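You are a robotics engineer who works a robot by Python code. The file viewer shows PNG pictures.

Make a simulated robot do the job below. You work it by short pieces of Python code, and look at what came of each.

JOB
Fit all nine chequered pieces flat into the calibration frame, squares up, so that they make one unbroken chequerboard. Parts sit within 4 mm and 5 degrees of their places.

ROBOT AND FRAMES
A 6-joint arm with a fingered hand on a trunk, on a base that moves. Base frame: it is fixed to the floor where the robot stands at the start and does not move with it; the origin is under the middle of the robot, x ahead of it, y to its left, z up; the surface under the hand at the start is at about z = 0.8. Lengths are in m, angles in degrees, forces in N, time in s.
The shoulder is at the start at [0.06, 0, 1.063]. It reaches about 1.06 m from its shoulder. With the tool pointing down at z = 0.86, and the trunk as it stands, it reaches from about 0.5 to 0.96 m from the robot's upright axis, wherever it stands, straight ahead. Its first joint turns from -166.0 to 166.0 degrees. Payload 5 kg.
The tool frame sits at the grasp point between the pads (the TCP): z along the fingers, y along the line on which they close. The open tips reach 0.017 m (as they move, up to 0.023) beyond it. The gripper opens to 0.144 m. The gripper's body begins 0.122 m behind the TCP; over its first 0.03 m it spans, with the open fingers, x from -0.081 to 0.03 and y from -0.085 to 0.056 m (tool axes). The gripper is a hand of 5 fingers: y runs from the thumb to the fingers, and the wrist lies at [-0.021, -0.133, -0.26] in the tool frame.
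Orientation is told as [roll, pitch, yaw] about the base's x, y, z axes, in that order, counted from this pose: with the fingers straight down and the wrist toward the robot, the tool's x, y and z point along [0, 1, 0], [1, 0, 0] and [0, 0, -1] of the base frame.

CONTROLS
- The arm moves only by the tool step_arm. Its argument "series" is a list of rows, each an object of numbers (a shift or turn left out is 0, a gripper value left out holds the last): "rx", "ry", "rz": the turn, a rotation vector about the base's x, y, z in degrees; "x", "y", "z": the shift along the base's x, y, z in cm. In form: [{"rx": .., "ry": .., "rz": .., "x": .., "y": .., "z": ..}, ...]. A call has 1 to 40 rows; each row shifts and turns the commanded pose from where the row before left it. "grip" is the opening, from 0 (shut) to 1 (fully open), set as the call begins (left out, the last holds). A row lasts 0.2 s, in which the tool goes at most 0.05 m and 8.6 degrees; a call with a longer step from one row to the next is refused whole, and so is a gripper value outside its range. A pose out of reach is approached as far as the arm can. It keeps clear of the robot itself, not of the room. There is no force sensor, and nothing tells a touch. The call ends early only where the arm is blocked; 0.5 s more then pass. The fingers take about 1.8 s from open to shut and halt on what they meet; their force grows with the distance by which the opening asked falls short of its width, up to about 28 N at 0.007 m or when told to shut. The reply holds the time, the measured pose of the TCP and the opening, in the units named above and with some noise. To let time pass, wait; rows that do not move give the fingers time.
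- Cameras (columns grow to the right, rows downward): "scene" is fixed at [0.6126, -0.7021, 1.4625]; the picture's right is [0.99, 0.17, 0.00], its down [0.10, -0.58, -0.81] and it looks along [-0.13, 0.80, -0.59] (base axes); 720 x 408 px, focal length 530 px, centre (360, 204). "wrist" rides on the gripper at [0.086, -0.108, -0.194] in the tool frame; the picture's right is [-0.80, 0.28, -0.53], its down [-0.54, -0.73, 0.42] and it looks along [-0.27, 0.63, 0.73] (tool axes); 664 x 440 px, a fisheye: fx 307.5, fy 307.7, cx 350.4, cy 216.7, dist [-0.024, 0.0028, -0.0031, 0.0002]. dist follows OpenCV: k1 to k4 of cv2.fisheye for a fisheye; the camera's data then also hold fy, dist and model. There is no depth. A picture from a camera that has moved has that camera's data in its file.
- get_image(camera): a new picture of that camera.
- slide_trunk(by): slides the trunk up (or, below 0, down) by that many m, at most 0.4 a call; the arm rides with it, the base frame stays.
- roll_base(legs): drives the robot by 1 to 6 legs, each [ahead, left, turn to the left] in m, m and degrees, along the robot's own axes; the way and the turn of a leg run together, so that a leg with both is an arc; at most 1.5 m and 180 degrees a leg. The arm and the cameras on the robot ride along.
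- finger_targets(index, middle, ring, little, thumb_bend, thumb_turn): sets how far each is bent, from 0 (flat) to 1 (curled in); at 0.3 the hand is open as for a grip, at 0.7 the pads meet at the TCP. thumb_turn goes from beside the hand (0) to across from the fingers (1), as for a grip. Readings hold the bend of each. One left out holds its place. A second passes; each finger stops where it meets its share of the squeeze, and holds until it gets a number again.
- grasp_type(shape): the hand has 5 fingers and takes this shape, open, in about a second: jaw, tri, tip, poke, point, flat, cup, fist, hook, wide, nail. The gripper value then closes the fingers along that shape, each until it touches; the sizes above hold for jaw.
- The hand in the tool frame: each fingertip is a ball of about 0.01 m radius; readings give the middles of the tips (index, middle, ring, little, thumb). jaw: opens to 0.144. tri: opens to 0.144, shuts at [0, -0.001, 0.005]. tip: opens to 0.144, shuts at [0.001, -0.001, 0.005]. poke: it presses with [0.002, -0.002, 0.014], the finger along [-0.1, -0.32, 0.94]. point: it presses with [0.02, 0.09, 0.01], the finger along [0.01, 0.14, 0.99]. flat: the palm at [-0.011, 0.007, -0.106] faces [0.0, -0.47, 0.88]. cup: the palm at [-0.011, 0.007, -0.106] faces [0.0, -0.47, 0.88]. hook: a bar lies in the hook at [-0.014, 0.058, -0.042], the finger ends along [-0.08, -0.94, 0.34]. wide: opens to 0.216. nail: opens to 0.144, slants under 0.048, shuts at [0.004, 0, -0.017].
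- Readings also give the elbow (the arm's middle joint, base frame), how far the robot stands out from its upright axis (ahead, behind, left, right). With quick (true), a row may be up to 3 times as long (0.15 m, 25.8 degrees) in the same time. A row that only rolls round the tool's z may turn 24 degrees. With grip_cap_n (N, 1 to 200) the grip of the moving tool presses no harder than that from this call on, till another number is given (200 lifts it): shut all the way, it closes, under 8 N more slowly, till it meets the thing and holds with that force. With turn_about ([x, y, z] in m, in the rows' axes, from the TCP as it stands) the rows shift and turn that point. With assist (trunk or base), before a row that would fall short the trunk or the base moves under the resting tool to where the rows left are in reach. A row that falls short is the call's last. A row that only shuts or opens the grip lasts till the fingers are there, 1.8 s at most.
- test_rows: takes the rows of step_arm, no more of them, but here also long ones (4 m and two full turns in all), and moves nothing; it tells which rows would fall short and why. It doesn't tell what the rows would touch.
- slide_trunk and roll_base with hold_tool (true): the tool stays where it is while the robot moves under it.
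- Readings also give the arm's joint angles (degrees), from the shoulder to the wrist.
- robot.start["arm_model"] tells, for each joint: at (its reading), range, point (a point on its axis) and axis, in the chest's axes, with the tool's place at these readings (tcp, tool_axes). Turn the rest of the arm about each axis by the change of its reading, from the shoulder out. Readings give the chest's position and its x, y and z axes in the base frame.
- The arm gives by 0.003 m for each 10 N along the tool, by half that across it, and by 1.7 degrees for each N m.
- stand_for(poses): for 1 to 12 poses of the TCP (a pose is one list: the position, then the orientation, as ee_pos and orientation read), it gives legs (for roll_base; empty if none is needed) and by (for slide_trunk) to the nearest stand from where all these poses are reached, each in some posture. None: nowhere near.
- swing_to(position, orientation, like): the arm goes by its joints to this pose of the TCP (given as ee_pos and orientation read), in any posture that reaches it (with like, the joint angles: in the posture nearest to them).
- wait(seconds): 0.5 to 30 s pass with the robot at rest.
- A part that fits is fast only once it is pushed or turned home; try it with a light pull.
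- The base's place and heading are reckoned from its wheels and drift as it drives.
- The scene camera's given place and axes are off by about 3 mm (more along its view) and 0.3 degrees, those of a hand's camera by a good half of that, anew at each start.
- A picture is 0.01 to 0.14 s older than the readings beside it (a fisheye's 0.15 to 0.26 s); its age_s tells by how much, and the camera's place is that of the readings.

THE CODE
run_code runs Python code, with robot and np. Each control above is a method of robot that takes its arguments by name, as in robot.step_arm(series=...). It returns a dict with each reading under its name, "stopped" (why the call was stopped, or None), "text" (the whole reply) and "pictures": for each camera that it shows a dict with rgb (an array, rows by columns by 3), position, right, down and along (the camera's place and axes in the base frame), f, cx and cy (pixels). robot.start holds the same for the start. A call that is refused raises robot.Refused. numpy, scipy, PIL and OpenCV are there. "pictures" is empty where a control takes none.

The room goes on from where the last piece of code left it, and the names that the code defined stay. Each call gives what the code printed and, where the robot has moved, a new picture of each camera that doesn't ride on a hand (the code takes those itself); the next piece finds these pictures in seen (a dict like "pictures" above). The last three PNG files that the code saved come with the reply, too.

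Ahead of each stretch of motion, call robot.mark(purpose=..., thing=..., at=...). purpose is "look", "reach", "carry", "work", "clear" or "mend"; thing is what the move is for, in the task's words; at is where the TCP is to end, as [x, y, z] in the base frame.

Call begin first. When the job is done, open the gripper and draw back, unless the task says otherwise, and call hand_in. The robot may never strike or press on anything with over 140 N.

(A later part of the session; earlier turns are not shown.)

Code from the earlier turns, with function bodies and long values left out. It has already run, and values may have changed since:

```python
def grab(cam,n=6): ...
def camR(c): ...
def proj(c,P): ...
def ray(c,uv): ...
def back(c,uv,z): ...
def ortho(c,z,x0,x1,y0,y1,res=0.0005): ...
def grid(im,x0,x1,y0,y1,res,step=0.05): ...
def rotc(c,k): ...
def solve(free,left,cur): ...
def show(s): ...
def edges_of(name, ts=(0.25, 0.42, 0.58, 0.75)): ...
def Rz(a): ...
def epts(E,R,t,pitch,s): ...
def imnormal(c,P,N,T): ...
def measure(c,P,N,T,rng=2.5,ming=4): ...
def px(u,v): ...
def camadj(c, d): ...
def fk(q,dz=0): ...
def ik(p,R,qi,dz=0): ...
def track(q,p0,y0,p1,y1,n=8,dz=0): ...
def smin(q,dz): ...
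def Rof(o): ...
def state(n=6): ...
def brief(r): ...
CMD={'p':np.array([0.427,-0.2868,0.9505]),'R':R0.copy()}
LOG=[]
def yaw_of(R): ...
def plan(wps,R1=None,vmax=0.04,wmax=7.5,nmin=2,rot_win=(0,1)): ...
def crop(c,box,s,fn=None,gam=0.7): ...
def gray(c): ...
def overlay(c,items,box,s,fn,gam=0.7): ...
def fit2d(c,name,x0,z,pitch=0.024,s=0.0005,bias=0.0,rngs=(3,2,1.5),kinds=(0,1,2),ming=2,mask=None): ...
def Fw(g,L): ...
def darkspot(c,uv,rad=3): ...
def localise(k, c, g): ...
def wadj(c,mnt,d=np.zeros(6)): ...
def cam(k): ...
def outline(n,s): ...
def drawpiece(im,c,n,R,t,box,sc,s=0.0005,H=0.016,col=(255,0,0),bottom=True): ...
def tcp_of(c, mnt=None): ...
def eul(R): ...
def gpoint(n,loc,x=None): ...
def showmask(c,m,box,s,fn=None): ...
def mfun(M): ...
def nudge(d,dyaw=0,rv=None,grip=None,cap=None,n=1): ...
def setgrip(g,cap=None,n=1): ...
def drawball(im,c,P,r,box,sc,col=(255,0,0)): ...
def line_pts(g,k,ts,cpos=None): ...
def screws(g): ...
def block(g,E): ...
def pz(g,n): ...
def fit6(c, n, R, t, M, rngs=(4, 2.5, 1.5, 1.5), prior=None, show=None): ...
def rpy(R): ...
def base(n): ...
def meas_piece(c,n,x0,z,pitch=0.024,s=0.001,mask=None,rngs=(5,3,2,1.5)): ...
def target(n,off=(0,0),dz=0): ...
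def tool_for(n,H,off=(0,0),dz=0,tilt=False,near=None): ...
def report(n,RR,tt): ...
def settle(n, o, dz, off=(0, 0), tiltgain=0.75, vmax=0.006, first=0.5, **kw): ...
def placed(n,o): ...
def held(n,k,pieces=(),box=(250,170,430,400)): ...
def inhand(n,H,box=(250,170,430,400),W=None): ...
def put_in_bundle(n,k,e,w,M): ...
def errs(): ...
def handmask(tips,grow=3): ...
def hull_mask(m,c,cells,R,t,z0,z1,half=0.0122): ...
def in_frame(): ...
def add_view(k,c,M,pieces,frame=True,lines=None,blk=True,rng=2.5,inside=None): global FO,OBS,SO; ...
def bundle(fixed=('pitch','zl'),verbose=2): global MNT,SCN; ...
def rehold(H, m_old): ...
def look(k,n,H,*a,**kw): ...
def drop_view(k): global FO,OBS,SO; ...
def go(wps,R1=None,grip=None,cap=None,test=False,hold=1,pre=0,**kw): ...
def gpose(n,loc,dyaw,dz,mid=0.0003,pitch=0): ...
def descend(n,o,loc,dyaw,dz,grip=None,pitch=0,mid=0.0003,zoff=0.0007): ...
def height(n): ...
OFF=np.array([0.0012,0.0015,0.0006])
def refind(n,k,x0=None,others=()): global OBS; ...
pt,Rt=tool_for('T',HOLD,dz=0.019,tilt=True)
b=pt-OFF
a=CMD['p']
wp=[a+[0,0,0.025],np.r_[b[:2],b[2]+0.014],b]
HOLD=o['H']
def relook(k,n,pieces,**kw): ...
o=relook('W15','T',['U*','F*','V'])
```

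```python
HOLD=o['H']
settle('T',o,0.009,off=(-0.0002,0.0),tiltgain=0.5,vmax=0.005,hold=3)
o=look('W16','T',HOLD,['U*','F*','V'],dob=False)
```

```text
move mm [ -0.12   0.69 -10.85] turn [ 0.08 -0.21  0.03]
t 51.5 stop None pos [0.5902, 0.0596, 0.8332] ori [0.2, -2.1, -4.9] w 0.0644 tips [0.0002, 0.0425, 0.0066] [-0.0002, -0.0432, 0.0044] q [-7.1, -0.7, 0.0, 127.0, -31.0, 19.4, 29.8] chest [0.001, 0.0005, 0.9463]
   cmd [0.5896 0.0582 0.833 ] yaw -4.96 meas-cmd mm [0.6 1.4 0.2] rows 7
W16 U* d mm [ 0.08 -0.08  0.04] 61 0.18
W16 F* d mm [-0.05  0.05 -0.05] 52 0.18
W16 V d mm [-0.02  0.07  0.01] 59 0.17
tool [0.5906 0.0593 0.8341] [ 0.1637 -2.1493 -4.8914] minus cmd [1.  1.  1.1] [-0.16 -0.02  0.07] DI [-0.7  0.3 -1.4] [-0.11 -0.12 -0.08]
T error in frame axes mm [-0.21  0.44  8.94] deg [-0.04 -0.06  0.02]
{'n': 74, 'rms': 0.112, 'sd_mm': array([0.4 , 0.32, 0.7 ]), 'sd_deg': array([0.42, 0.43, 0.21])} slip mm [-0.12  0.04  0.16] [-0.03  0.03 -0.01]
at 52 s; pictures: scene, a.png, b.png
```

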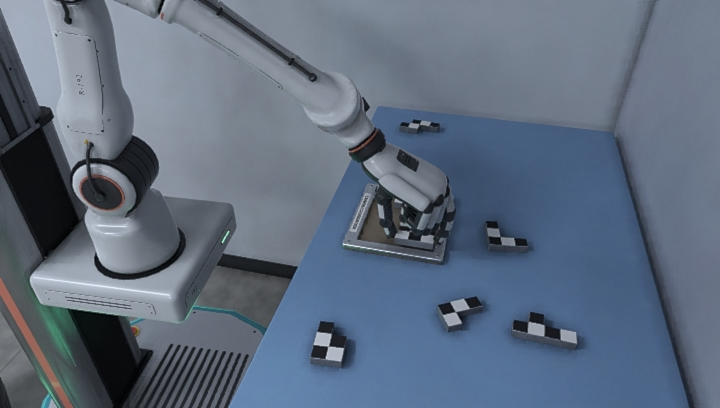

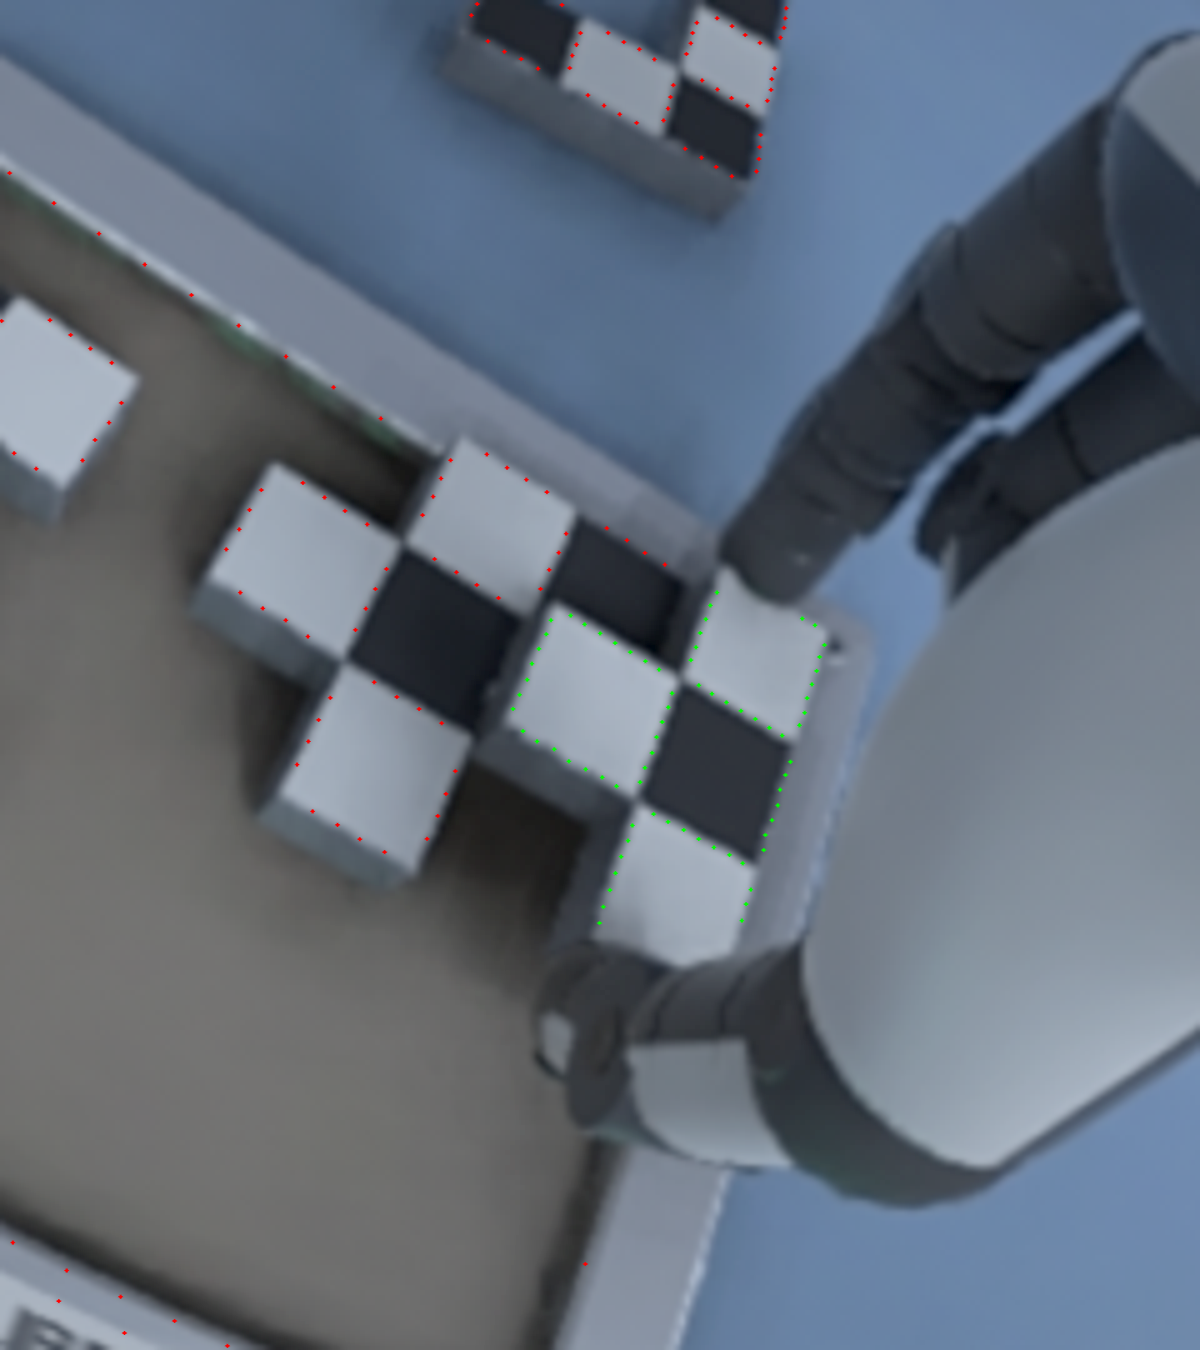

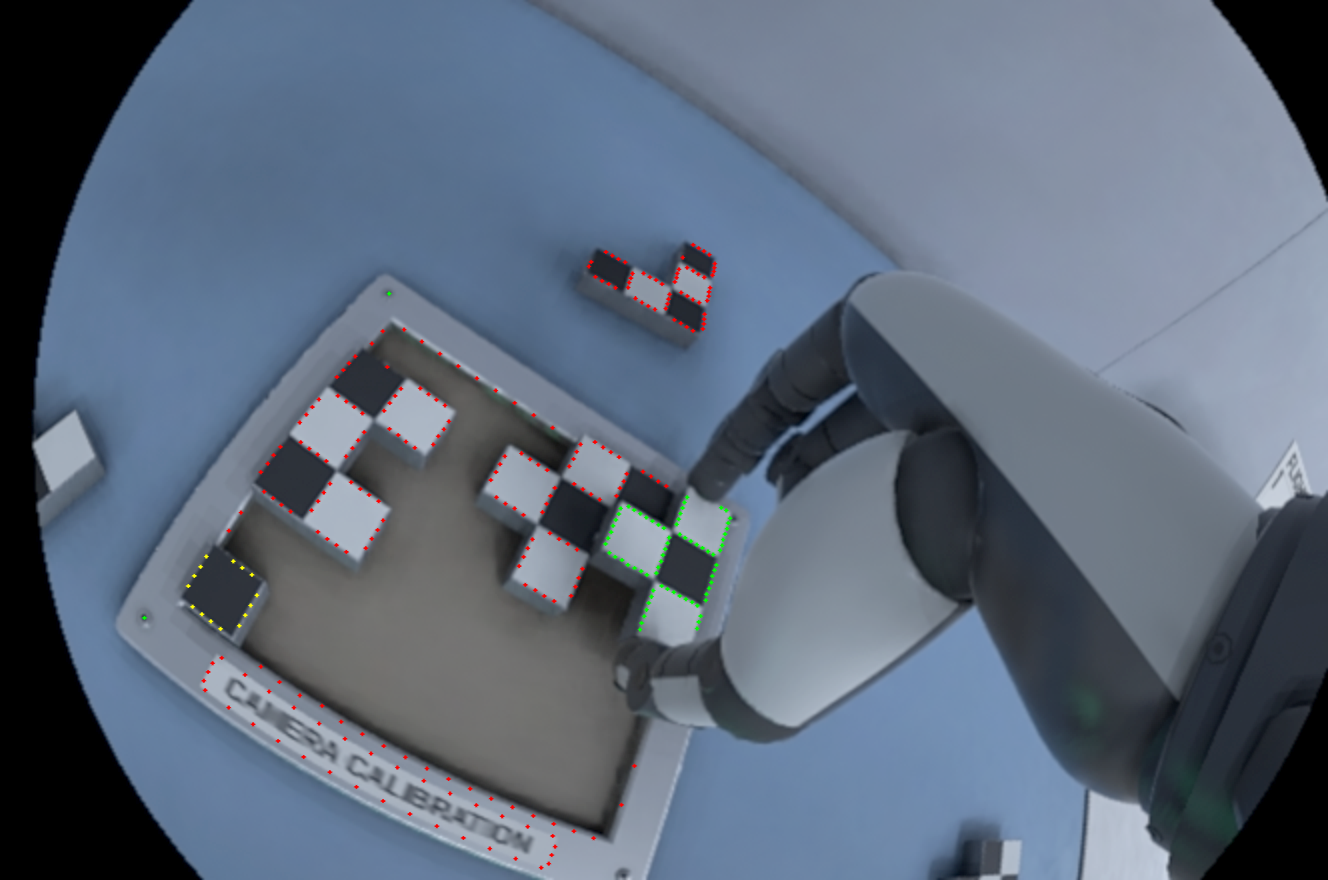

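```python
HOLD=o['H']
settle('T',o,0.003,off=(0.0002,0.0001),tiltgain=0.0,vmax=0.004,hold=3)
o=look('W17','T',HOLD,['U*','F*','V'],dob=False)
```

```text
move mm [ 0.38 -0.38 -5.94] turn [ 0.    0.   -0.02]
t 53.3 stop None pos [0.5903, 0.0598, 0.8283] ori [0.3, -2.2, -5.0] w 0.0644 tips [0.0002, 0.0425, 0.0066] [0.0002, -0.0454, 0.0036] q [-7.2, -0.1, 0.0, 127.3, -32.8, 18.4, 32.2] chest [0.0008, 0.0005, 0.9464]
   cmd [0.59   0.0579 0.8271] yaw -4.97 meas-cmd mm [0.3 1.9 1.2] rows 5
W17 U* d mm [ 0.04 -0.05  0.02] 60 0.15
W17 F* d mm [-0.06  0.06 -0.01] 51 0.2
W17 V d mm [0.01 0.01 0.08] 63 0.2
tool [0.5909 0.06   0.8282] [ 0.1206 -2.2234 -4.9003] minus cmd [0.9 2.2 1.2] [-0.21 -0.1   0.07] DI [ 0.  -0.4 -1.1] [-0.02 -0.06 -0.03]
T error in frame axes mm [-0.09  1.17  3.1 ] deg [-0.15 -0.1  -0.1 ]
{'n': 74, 'rms': 0.111, 'sd_mm': array([0.39, 0.32, 0.7 ]), 'sd_deg': array([0.41, 0.41, 0.2 ])} slip mm [ 0.   -0.12 -0.11] [ 0.03 -0.08  0.11]
at 53 s; pictures: scene, a.png, b.png
```

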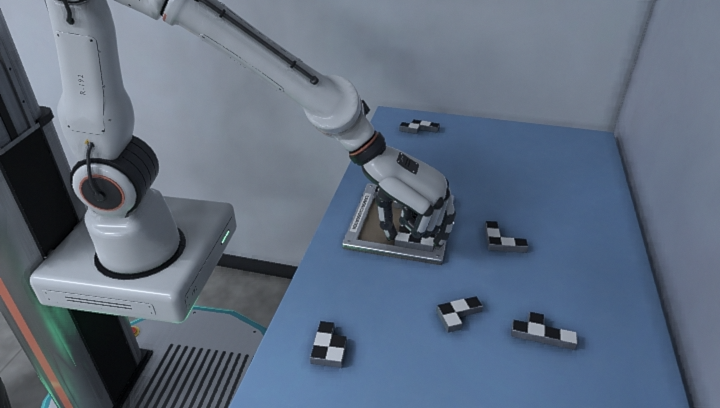

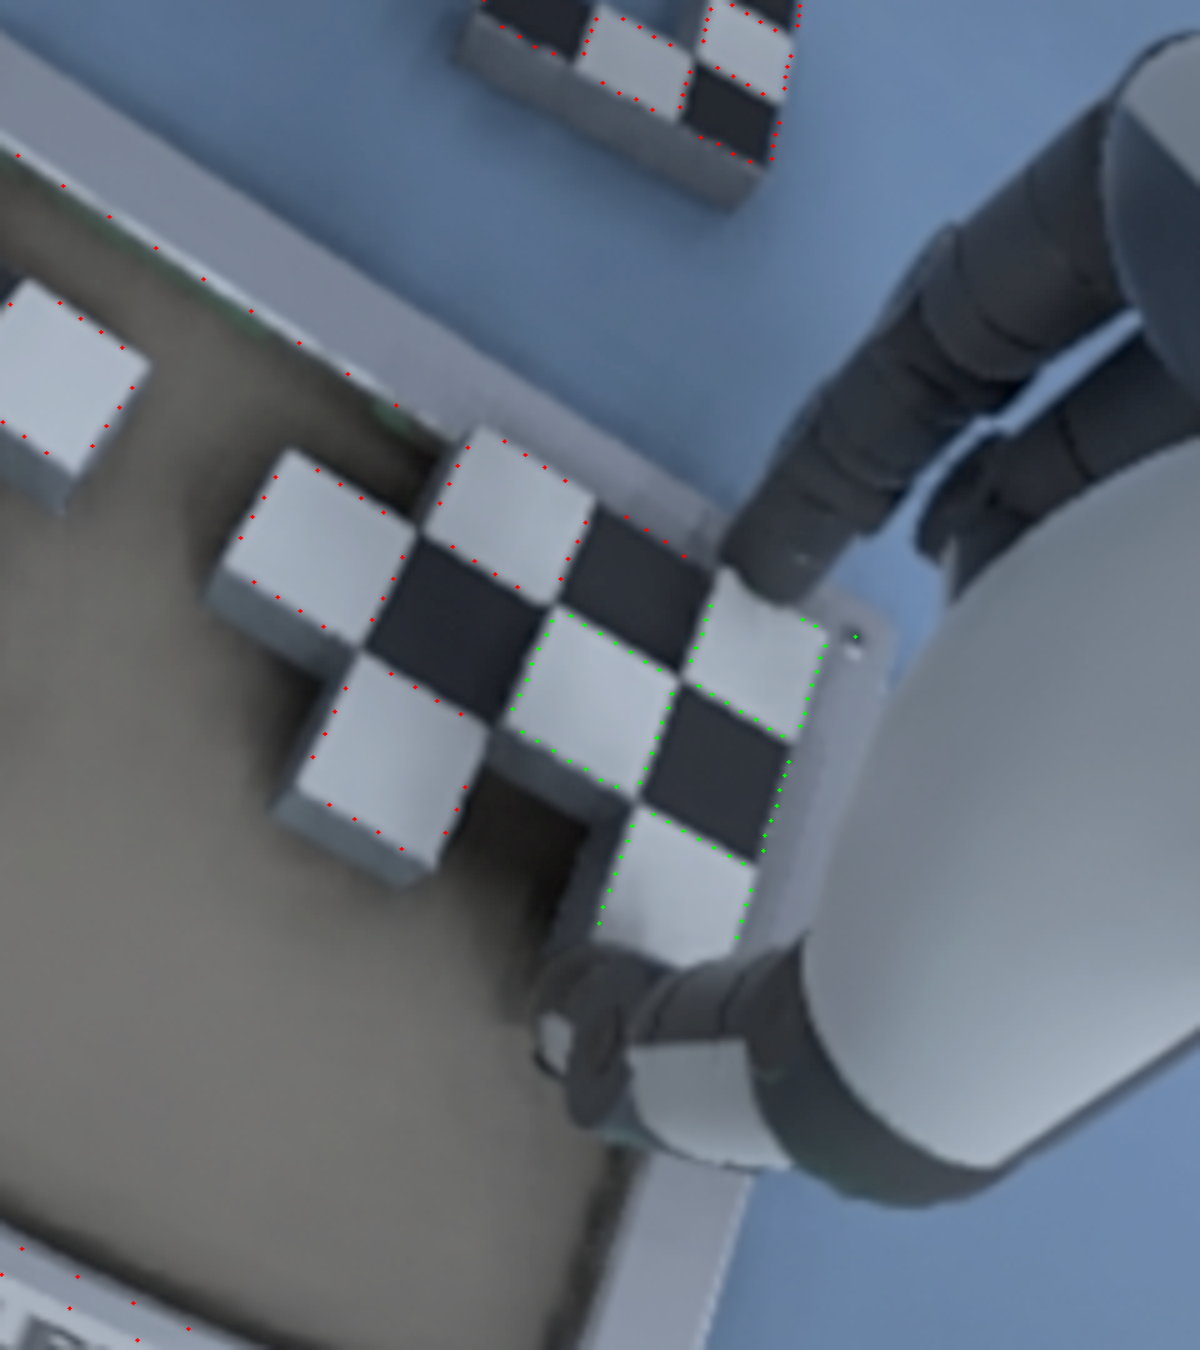

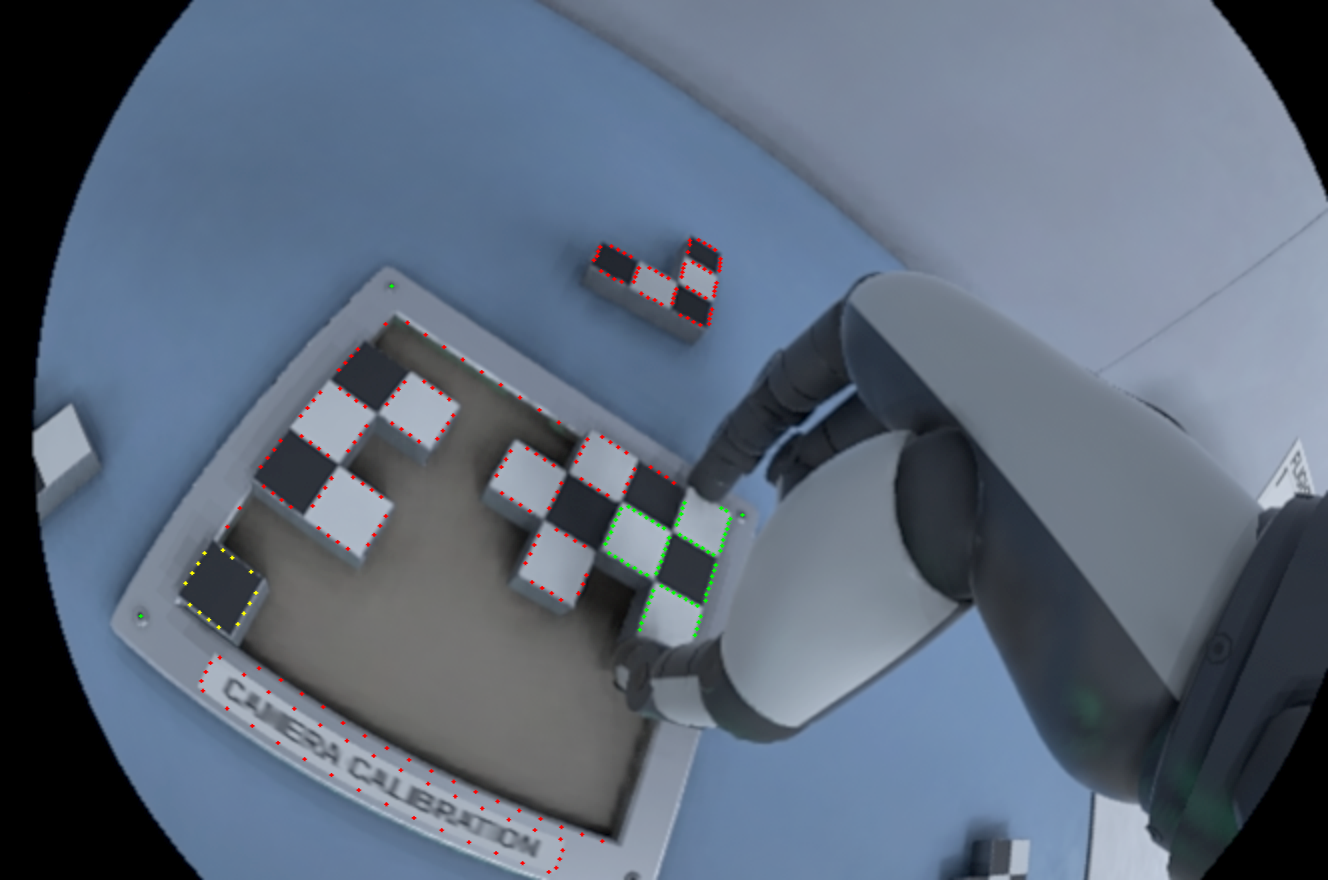

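```python
HOLD=o['H']
settle('T',o,0.0025,off=(0.0002,-0.0001),tiltgain=0.0,vmax=0.004,hold=3)
o=look('W18','T',HOLD,['U*','F*','V'],dob=False)
```

```text
move mm [ 0.19 -1.29 -0.6 ] turn [0.  0.  0.1]
t 54.1 stop None pos [0.5904, 0.0595, 0.8281] ori [0.3, -2.4, -4.8] w 0.0641 tips [0.0002, 0.0425, 0.0066] [0.0002, -0.0454, 0.0036] q [-7.1, -0.1, 0.0, 127.5, -32.8, 18.0, 32.3] chest [0.0008, 0.0005, 0.9464]
   cmd [0.5902 0.0566 0.8265] yaw -4.87 meas-cmd mm [0.2 2.9 1.6] rows 4
W18 U* d mm [ 0.04 -0.1   0.03] 60 0.16
W18 F* d mm [-0.08  0.08 -0.14] 51 0.21
W18 V d mm [-0.09  0.01 -0.08] 61 0.19
tool [0.5915 0.0598 0.8279] [ 0.2886 -2.4206 -4.8041] minus cmd [1.3 3.3 1.4] [-0.04 -0.29  0.07] DI [-0.5  0.5  0.4] [-0.04 -0.04 -0.  ]
T error in frame axes mm [0.45 1.05 2.62] deg [-0.01 -0.38  0.09]
{'n': 74, 'rms': 0.101, 'sd_mm': array([0.38, 0.3 , 0.66]), 'sd_deg': array([0.42, 0.42, 0.21])} slip mm [-0.08 -0.05  0.16] [-0.08 -0.02 -0.09]
at 54 s; pictures: scene, a.png, b.png
```

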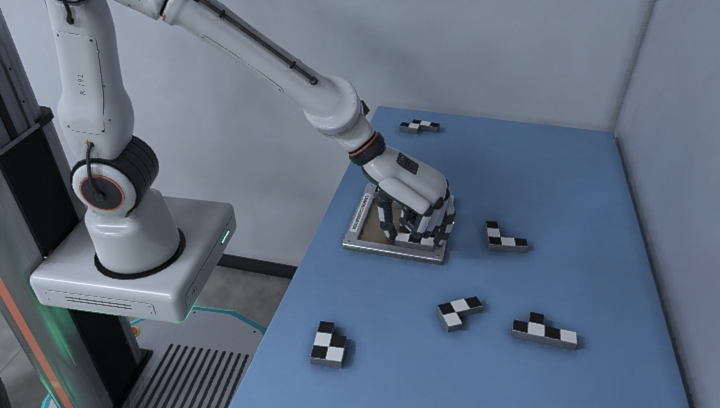

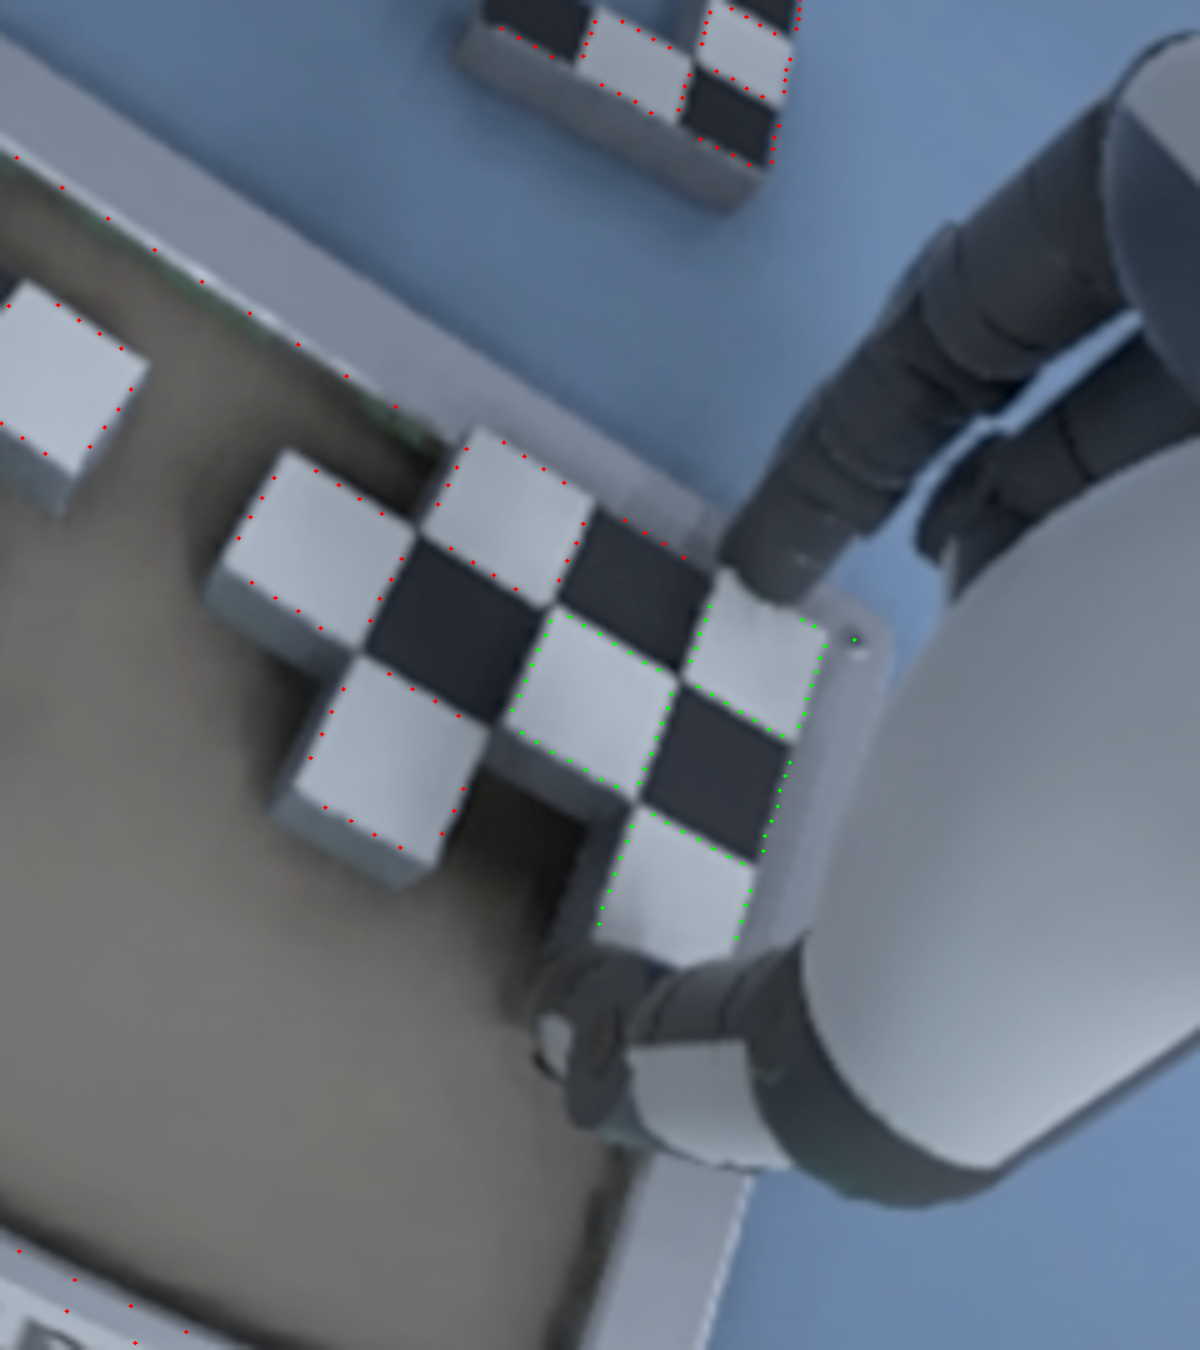

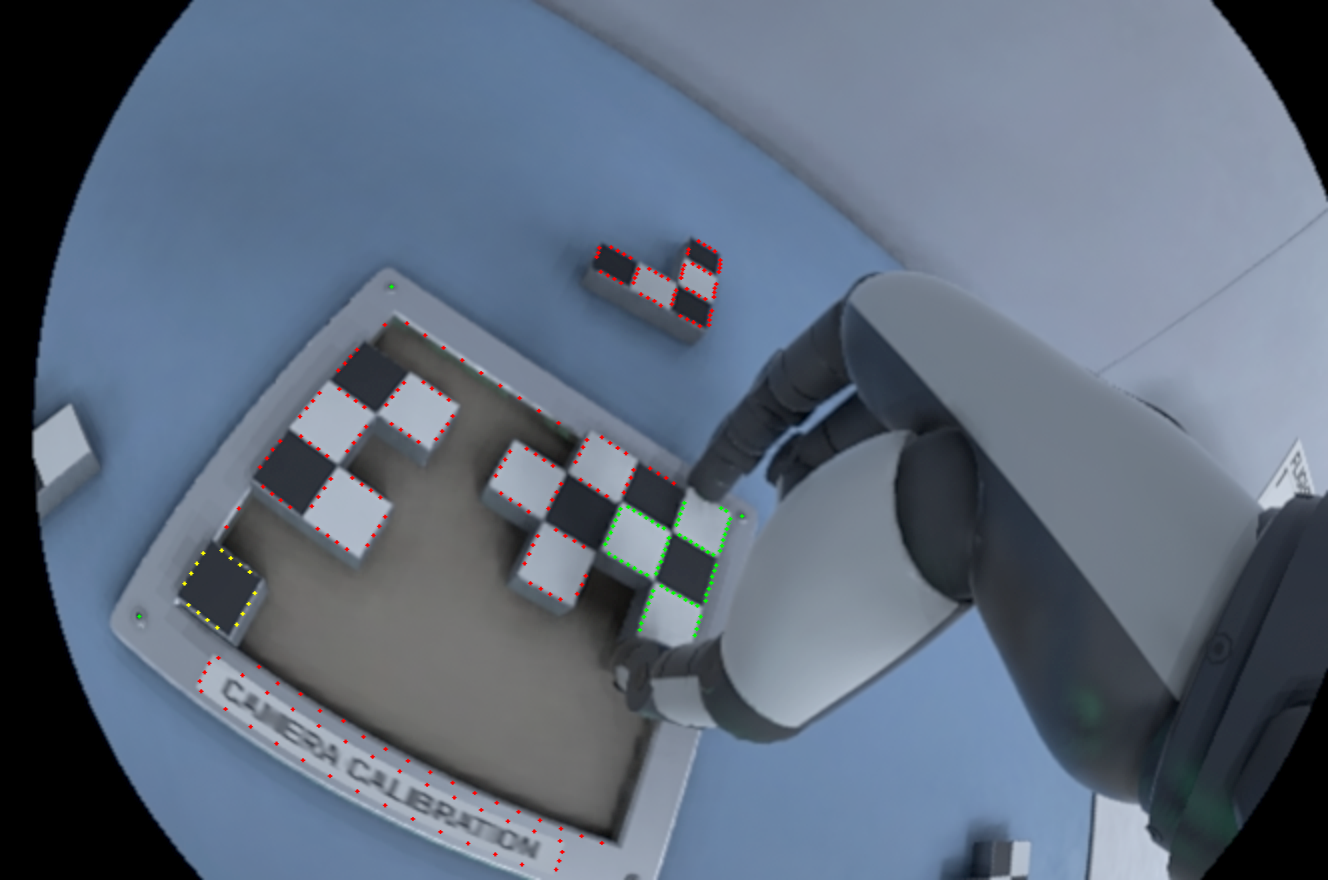

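```python
HOLD=o['H']
go([CMD['p']+[-0.0001,-0.001,0.0005]],nmin=1,hold=3)
o=look('W19','T',HOLD,['U*','F*','V'],dob=False)
```

```text
t 55.0 stop None pos [0.5909, 0.0579, 0.8275] ori [0.3, -2.4, -4.8] w 0.0641 tips [0.0002, 0.0425, 0.0066] [0.0002, -0.0454, 0.0036] q [-6.9, -0.1, 0.0, 127.5, -32.4, 17.8, 31.8] chest [0.0008, 0.0006, 0.9464]
   cmd [0.5901 0.0556 0.827 ] yaw -4.87 meas-cmd mm [0.8 2.3 0.5] rows 4
W19 U* d mm [ 0.02 -0.1   0.01] 60 0.16
W19 F* d mm [ 0.03  0.13 -0.01] 51 0.19
W19 V d mm [-0.1   0.06 -0.2 ] 62 0.17
tool [0.5917 0.0585 0.8277] [ 0.2974 -2.5029 -4.7372] minus cmd [1.6 2.9 0.7] [-0.03 -0.38  0.13] DI [ 0.3 -0.1  0.6] [ 0.05 -0.06 -0.06]
T error in frame axes mm [ 0.89 -0.22  2.41] deg [ 0.11 -0.51  0.24]
{'n': 74, 'rms': 0.099, 'sd_mm': array([0.39, 0.3 , 0.67]), 'sd_deg': array([0.42, 0.4 , 0.2 ])} slip mm [-0.02  0.09  0.16] [-0.05  0.11 -0.08]
at 55 s; pictures: scene, a.png, b.png
```

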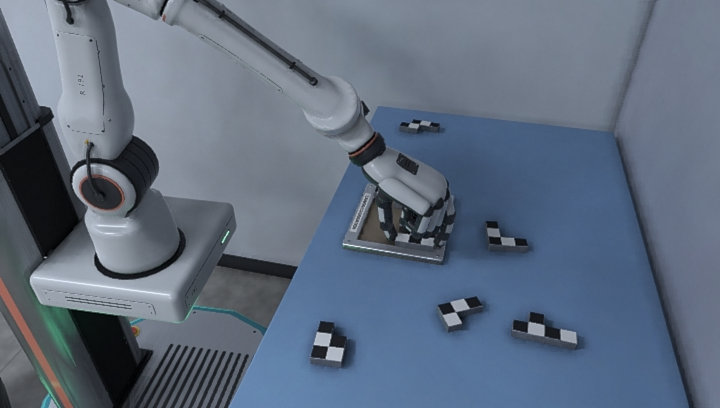

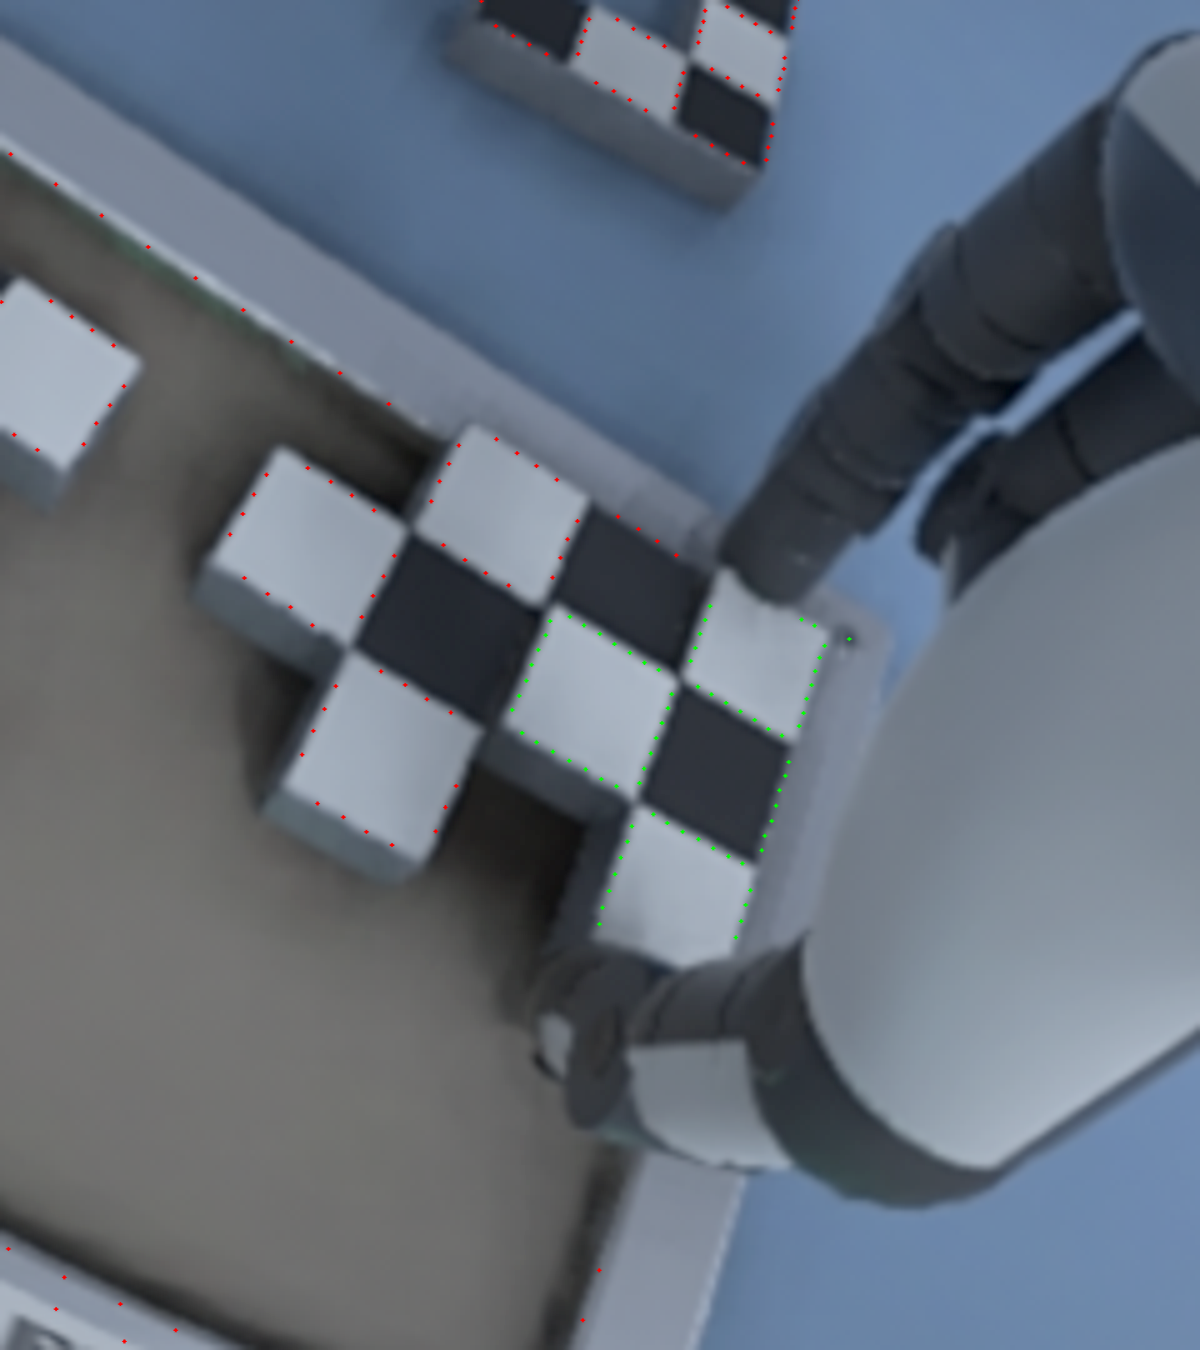

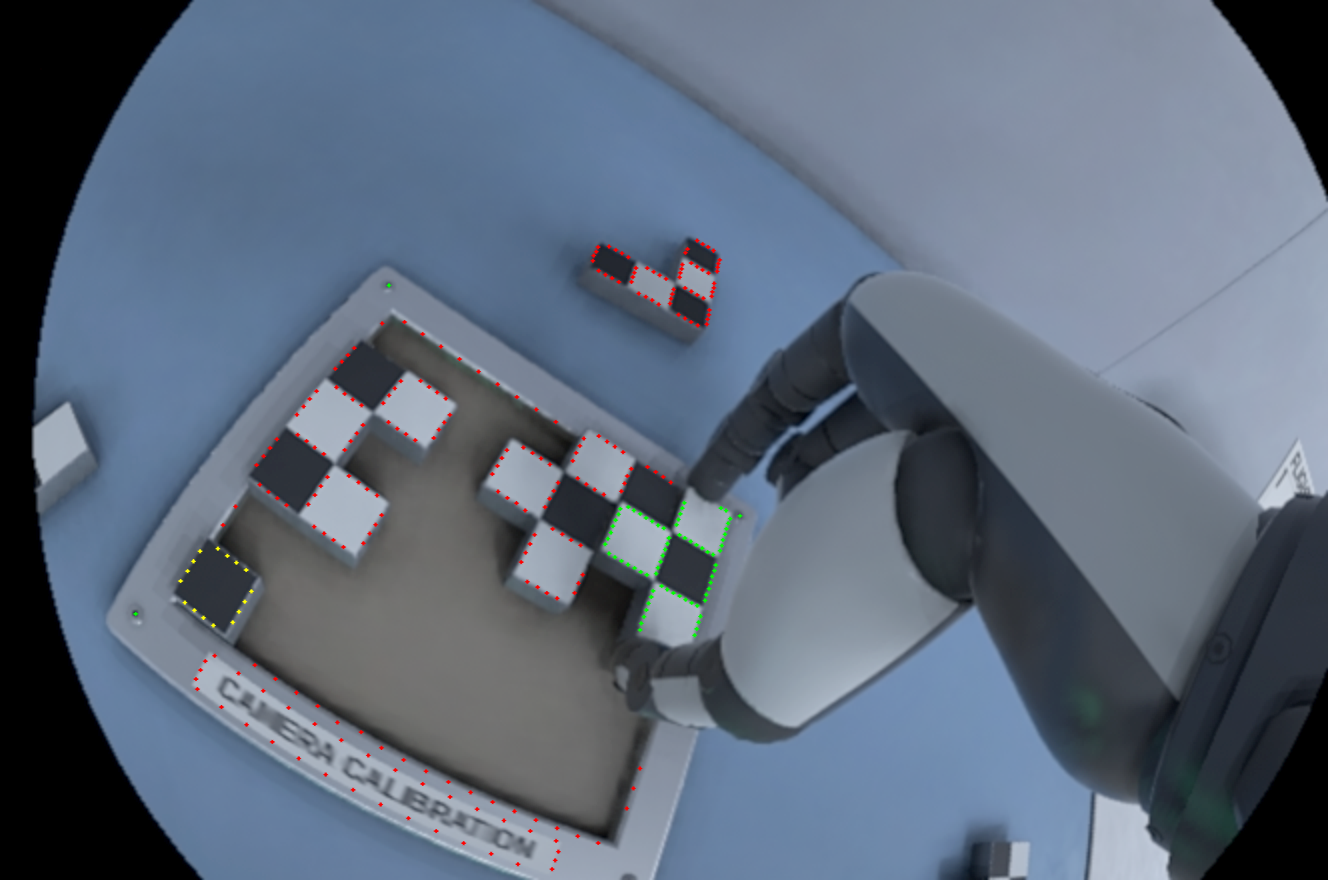

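```python
HOLD=o['H']
robot.mark(purpose='clear',thing='T-shaped chequered piece',at=(o['p']+[0,0,0.025]).tolist())
setgrip(0.55,n=2)
o=look('W20','T',HOLD,['U*','F*','V'],dob=False)
put_in_bundle('T','W20',o['e'],o['w'],o['M']); errs()
```

```text
t 56.7 stop None pos [0.5912, 0.0585, 0.827] ori [0.2, -2.0, -4.9] w 0.0804 tips [0.0006, 0.0512, 0.0065] [0.0001, -0.0508, 0.0042] q [-6.9, 0.1, 0.0, 127.4, -32.3, 18.1, 31.7] chest [0.001, 0.0005, 0.9463]
W20 U* d mm [ 0.02 -0.08  0.01] 60 0.14
W20 F* d mm [0.02 0.12 0.01] 51 0.16
W20 V d mm [-0.05  0.01 -0.06] 60 0.17
tool [0.5913 0.058  0.8261] [ 0.2428 -2.1344 -4.9075] minus cmd [ 1.2  2.5 -0.9] [-0.08 -0.01 -0.04] DI [-0.1 -0.1 -0.2] [-0.   -0.08  0.08]
T error in frame axes mm [ 0.18 -0.92 -0.69] deg [ 0.   -0.13  0.15]
{'n': 85, 'rms': 0.109, 'sd_mm': array([0.35, 0.28, 0.63]), 'sd_deg': array([0.41, 0.32, 0.18])} slip mm [-0.24 -0.34  1.44] [ 0.01 -0.05 -0.08]
U error in frame axes mm [-0.44  0.31  0.  ] deg [ 0.    0.   -0.53]
F error in frame axes mm [0.02 0.55 0.  ] deg [ 0.    0.   -0.03]
T error in frame axes mm [-0.23 -0.61  0.  ] deg [0.   0.   0.07]
at 57 s; pictures: scene, a.png, b.png
```

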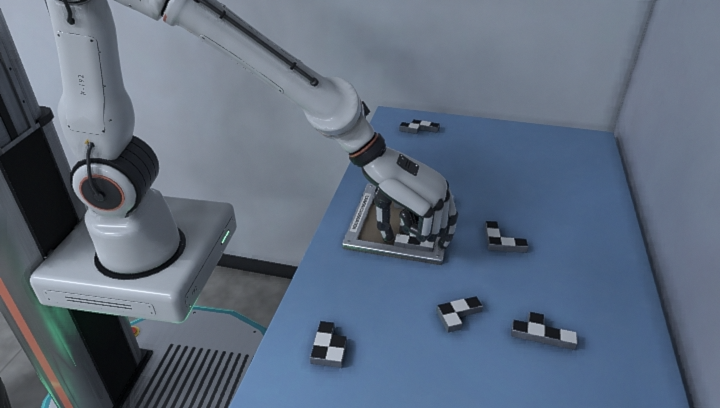

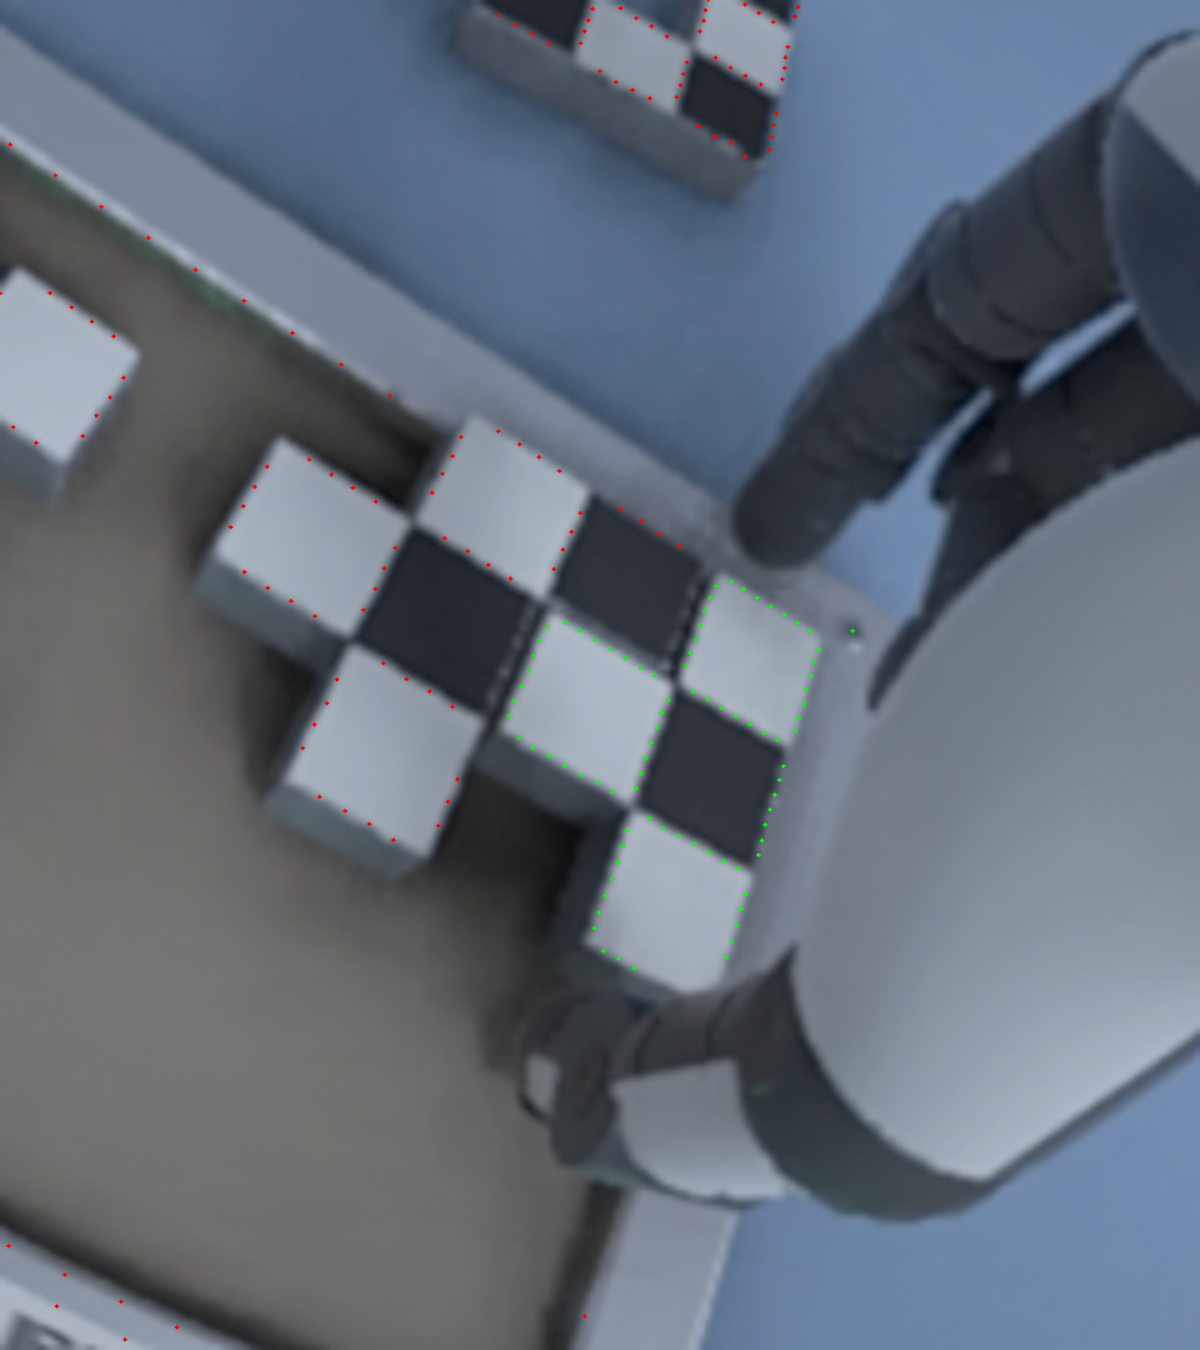

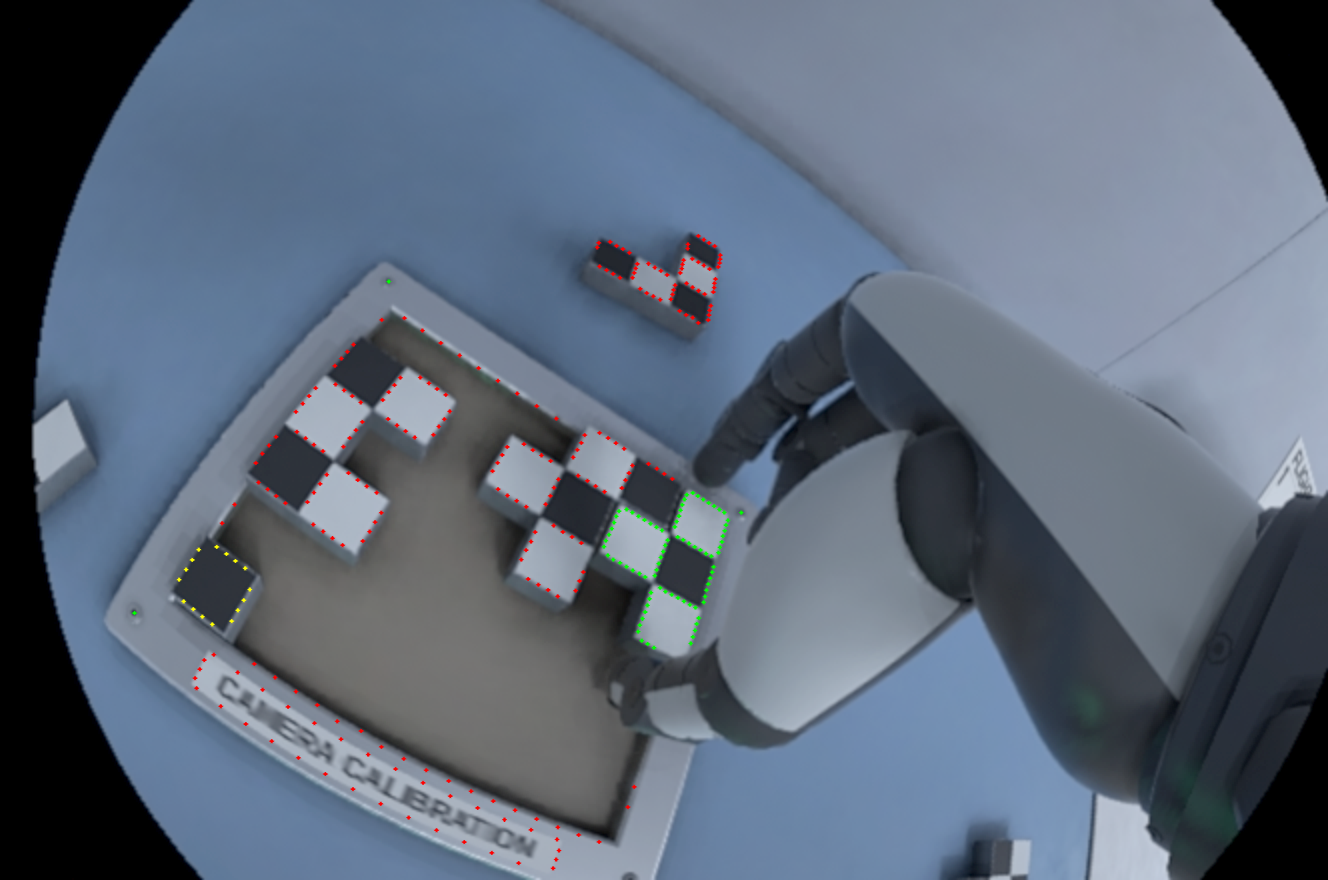

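```python
go([CMD['p']+[0,0,0.022]],vmax=0.015,hold=0)
pg,Rg=gpose('N',(1.15,0.5),90,0.0063,0.001,-2.3); print(pg,eul(Rg))
robot.mark(purpose='reach',thing='N-shaped chequered piece',at=pg.tolist())
hv=pg-OFF+[0,0,0.022]; wp=[0.5*(CMD['p']+hv)+[0,0,0.025],hv]
go(wp,Rg,test=True); go(wp,Rg,grip=0.44,wmax=8.2,vmax=0.045,hold=3)
o=look('W21',None,None,['N'],dob=False,lines=[],blk=False)
```

```text
t 57.6 stop None pos [0.5911, 0.0576, 0.8495] ori [0.2, -2.0, -4.9] w 0.0793 tips [0.0002, 0.0501, 0.0058] [0.0001, -0.0508, 0.0042] q [-7.0, -2.1, 0.0, 126.2, -28.7, 21.7, 26.1] chest [0.0009, 0.0005, 0.9463]
   cmd [0.5901 0.0556 0.849 ] yaw -4.87 meas-cmd mm [1.  2.  0.5] rows 2
[0.5576 0.5171 0.8211] [ 0.    -2.3   79.731]
14 every row is in reach
t 61.6 stop None pos [0.5569, 0.5185, 0.8432] ori [0.0, -2.2, 79.7] w 0.0627 tips [0.0, 0.0423, 0.0061] [-0.0005, -0.0434, 0.0042] q [-37.0, 32.6, 0.0, 80.4, 25.9, 50.3, -79.4] chest [0.0012, 0.0006, 0.9461]
   cmd [0.5564 0.5156 0.8425] yaw 79.73 meas-cmd mm [0.5 2.9 0.7] rows 16
W21 N d mm [ 0.04 -0.   -0.03] 50 0.19
tool [0.5576 0.5173 0.8432] [ 0.2292 -2.1358 79.8246] minus cmd [1.3 1.7 0.7] [0.23 0.16 0.09] DI [-0.5 -0.  -1.4] [-0.1   0.15  0.05]
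at 62 s; pictures: scene, a.png, b.png
```

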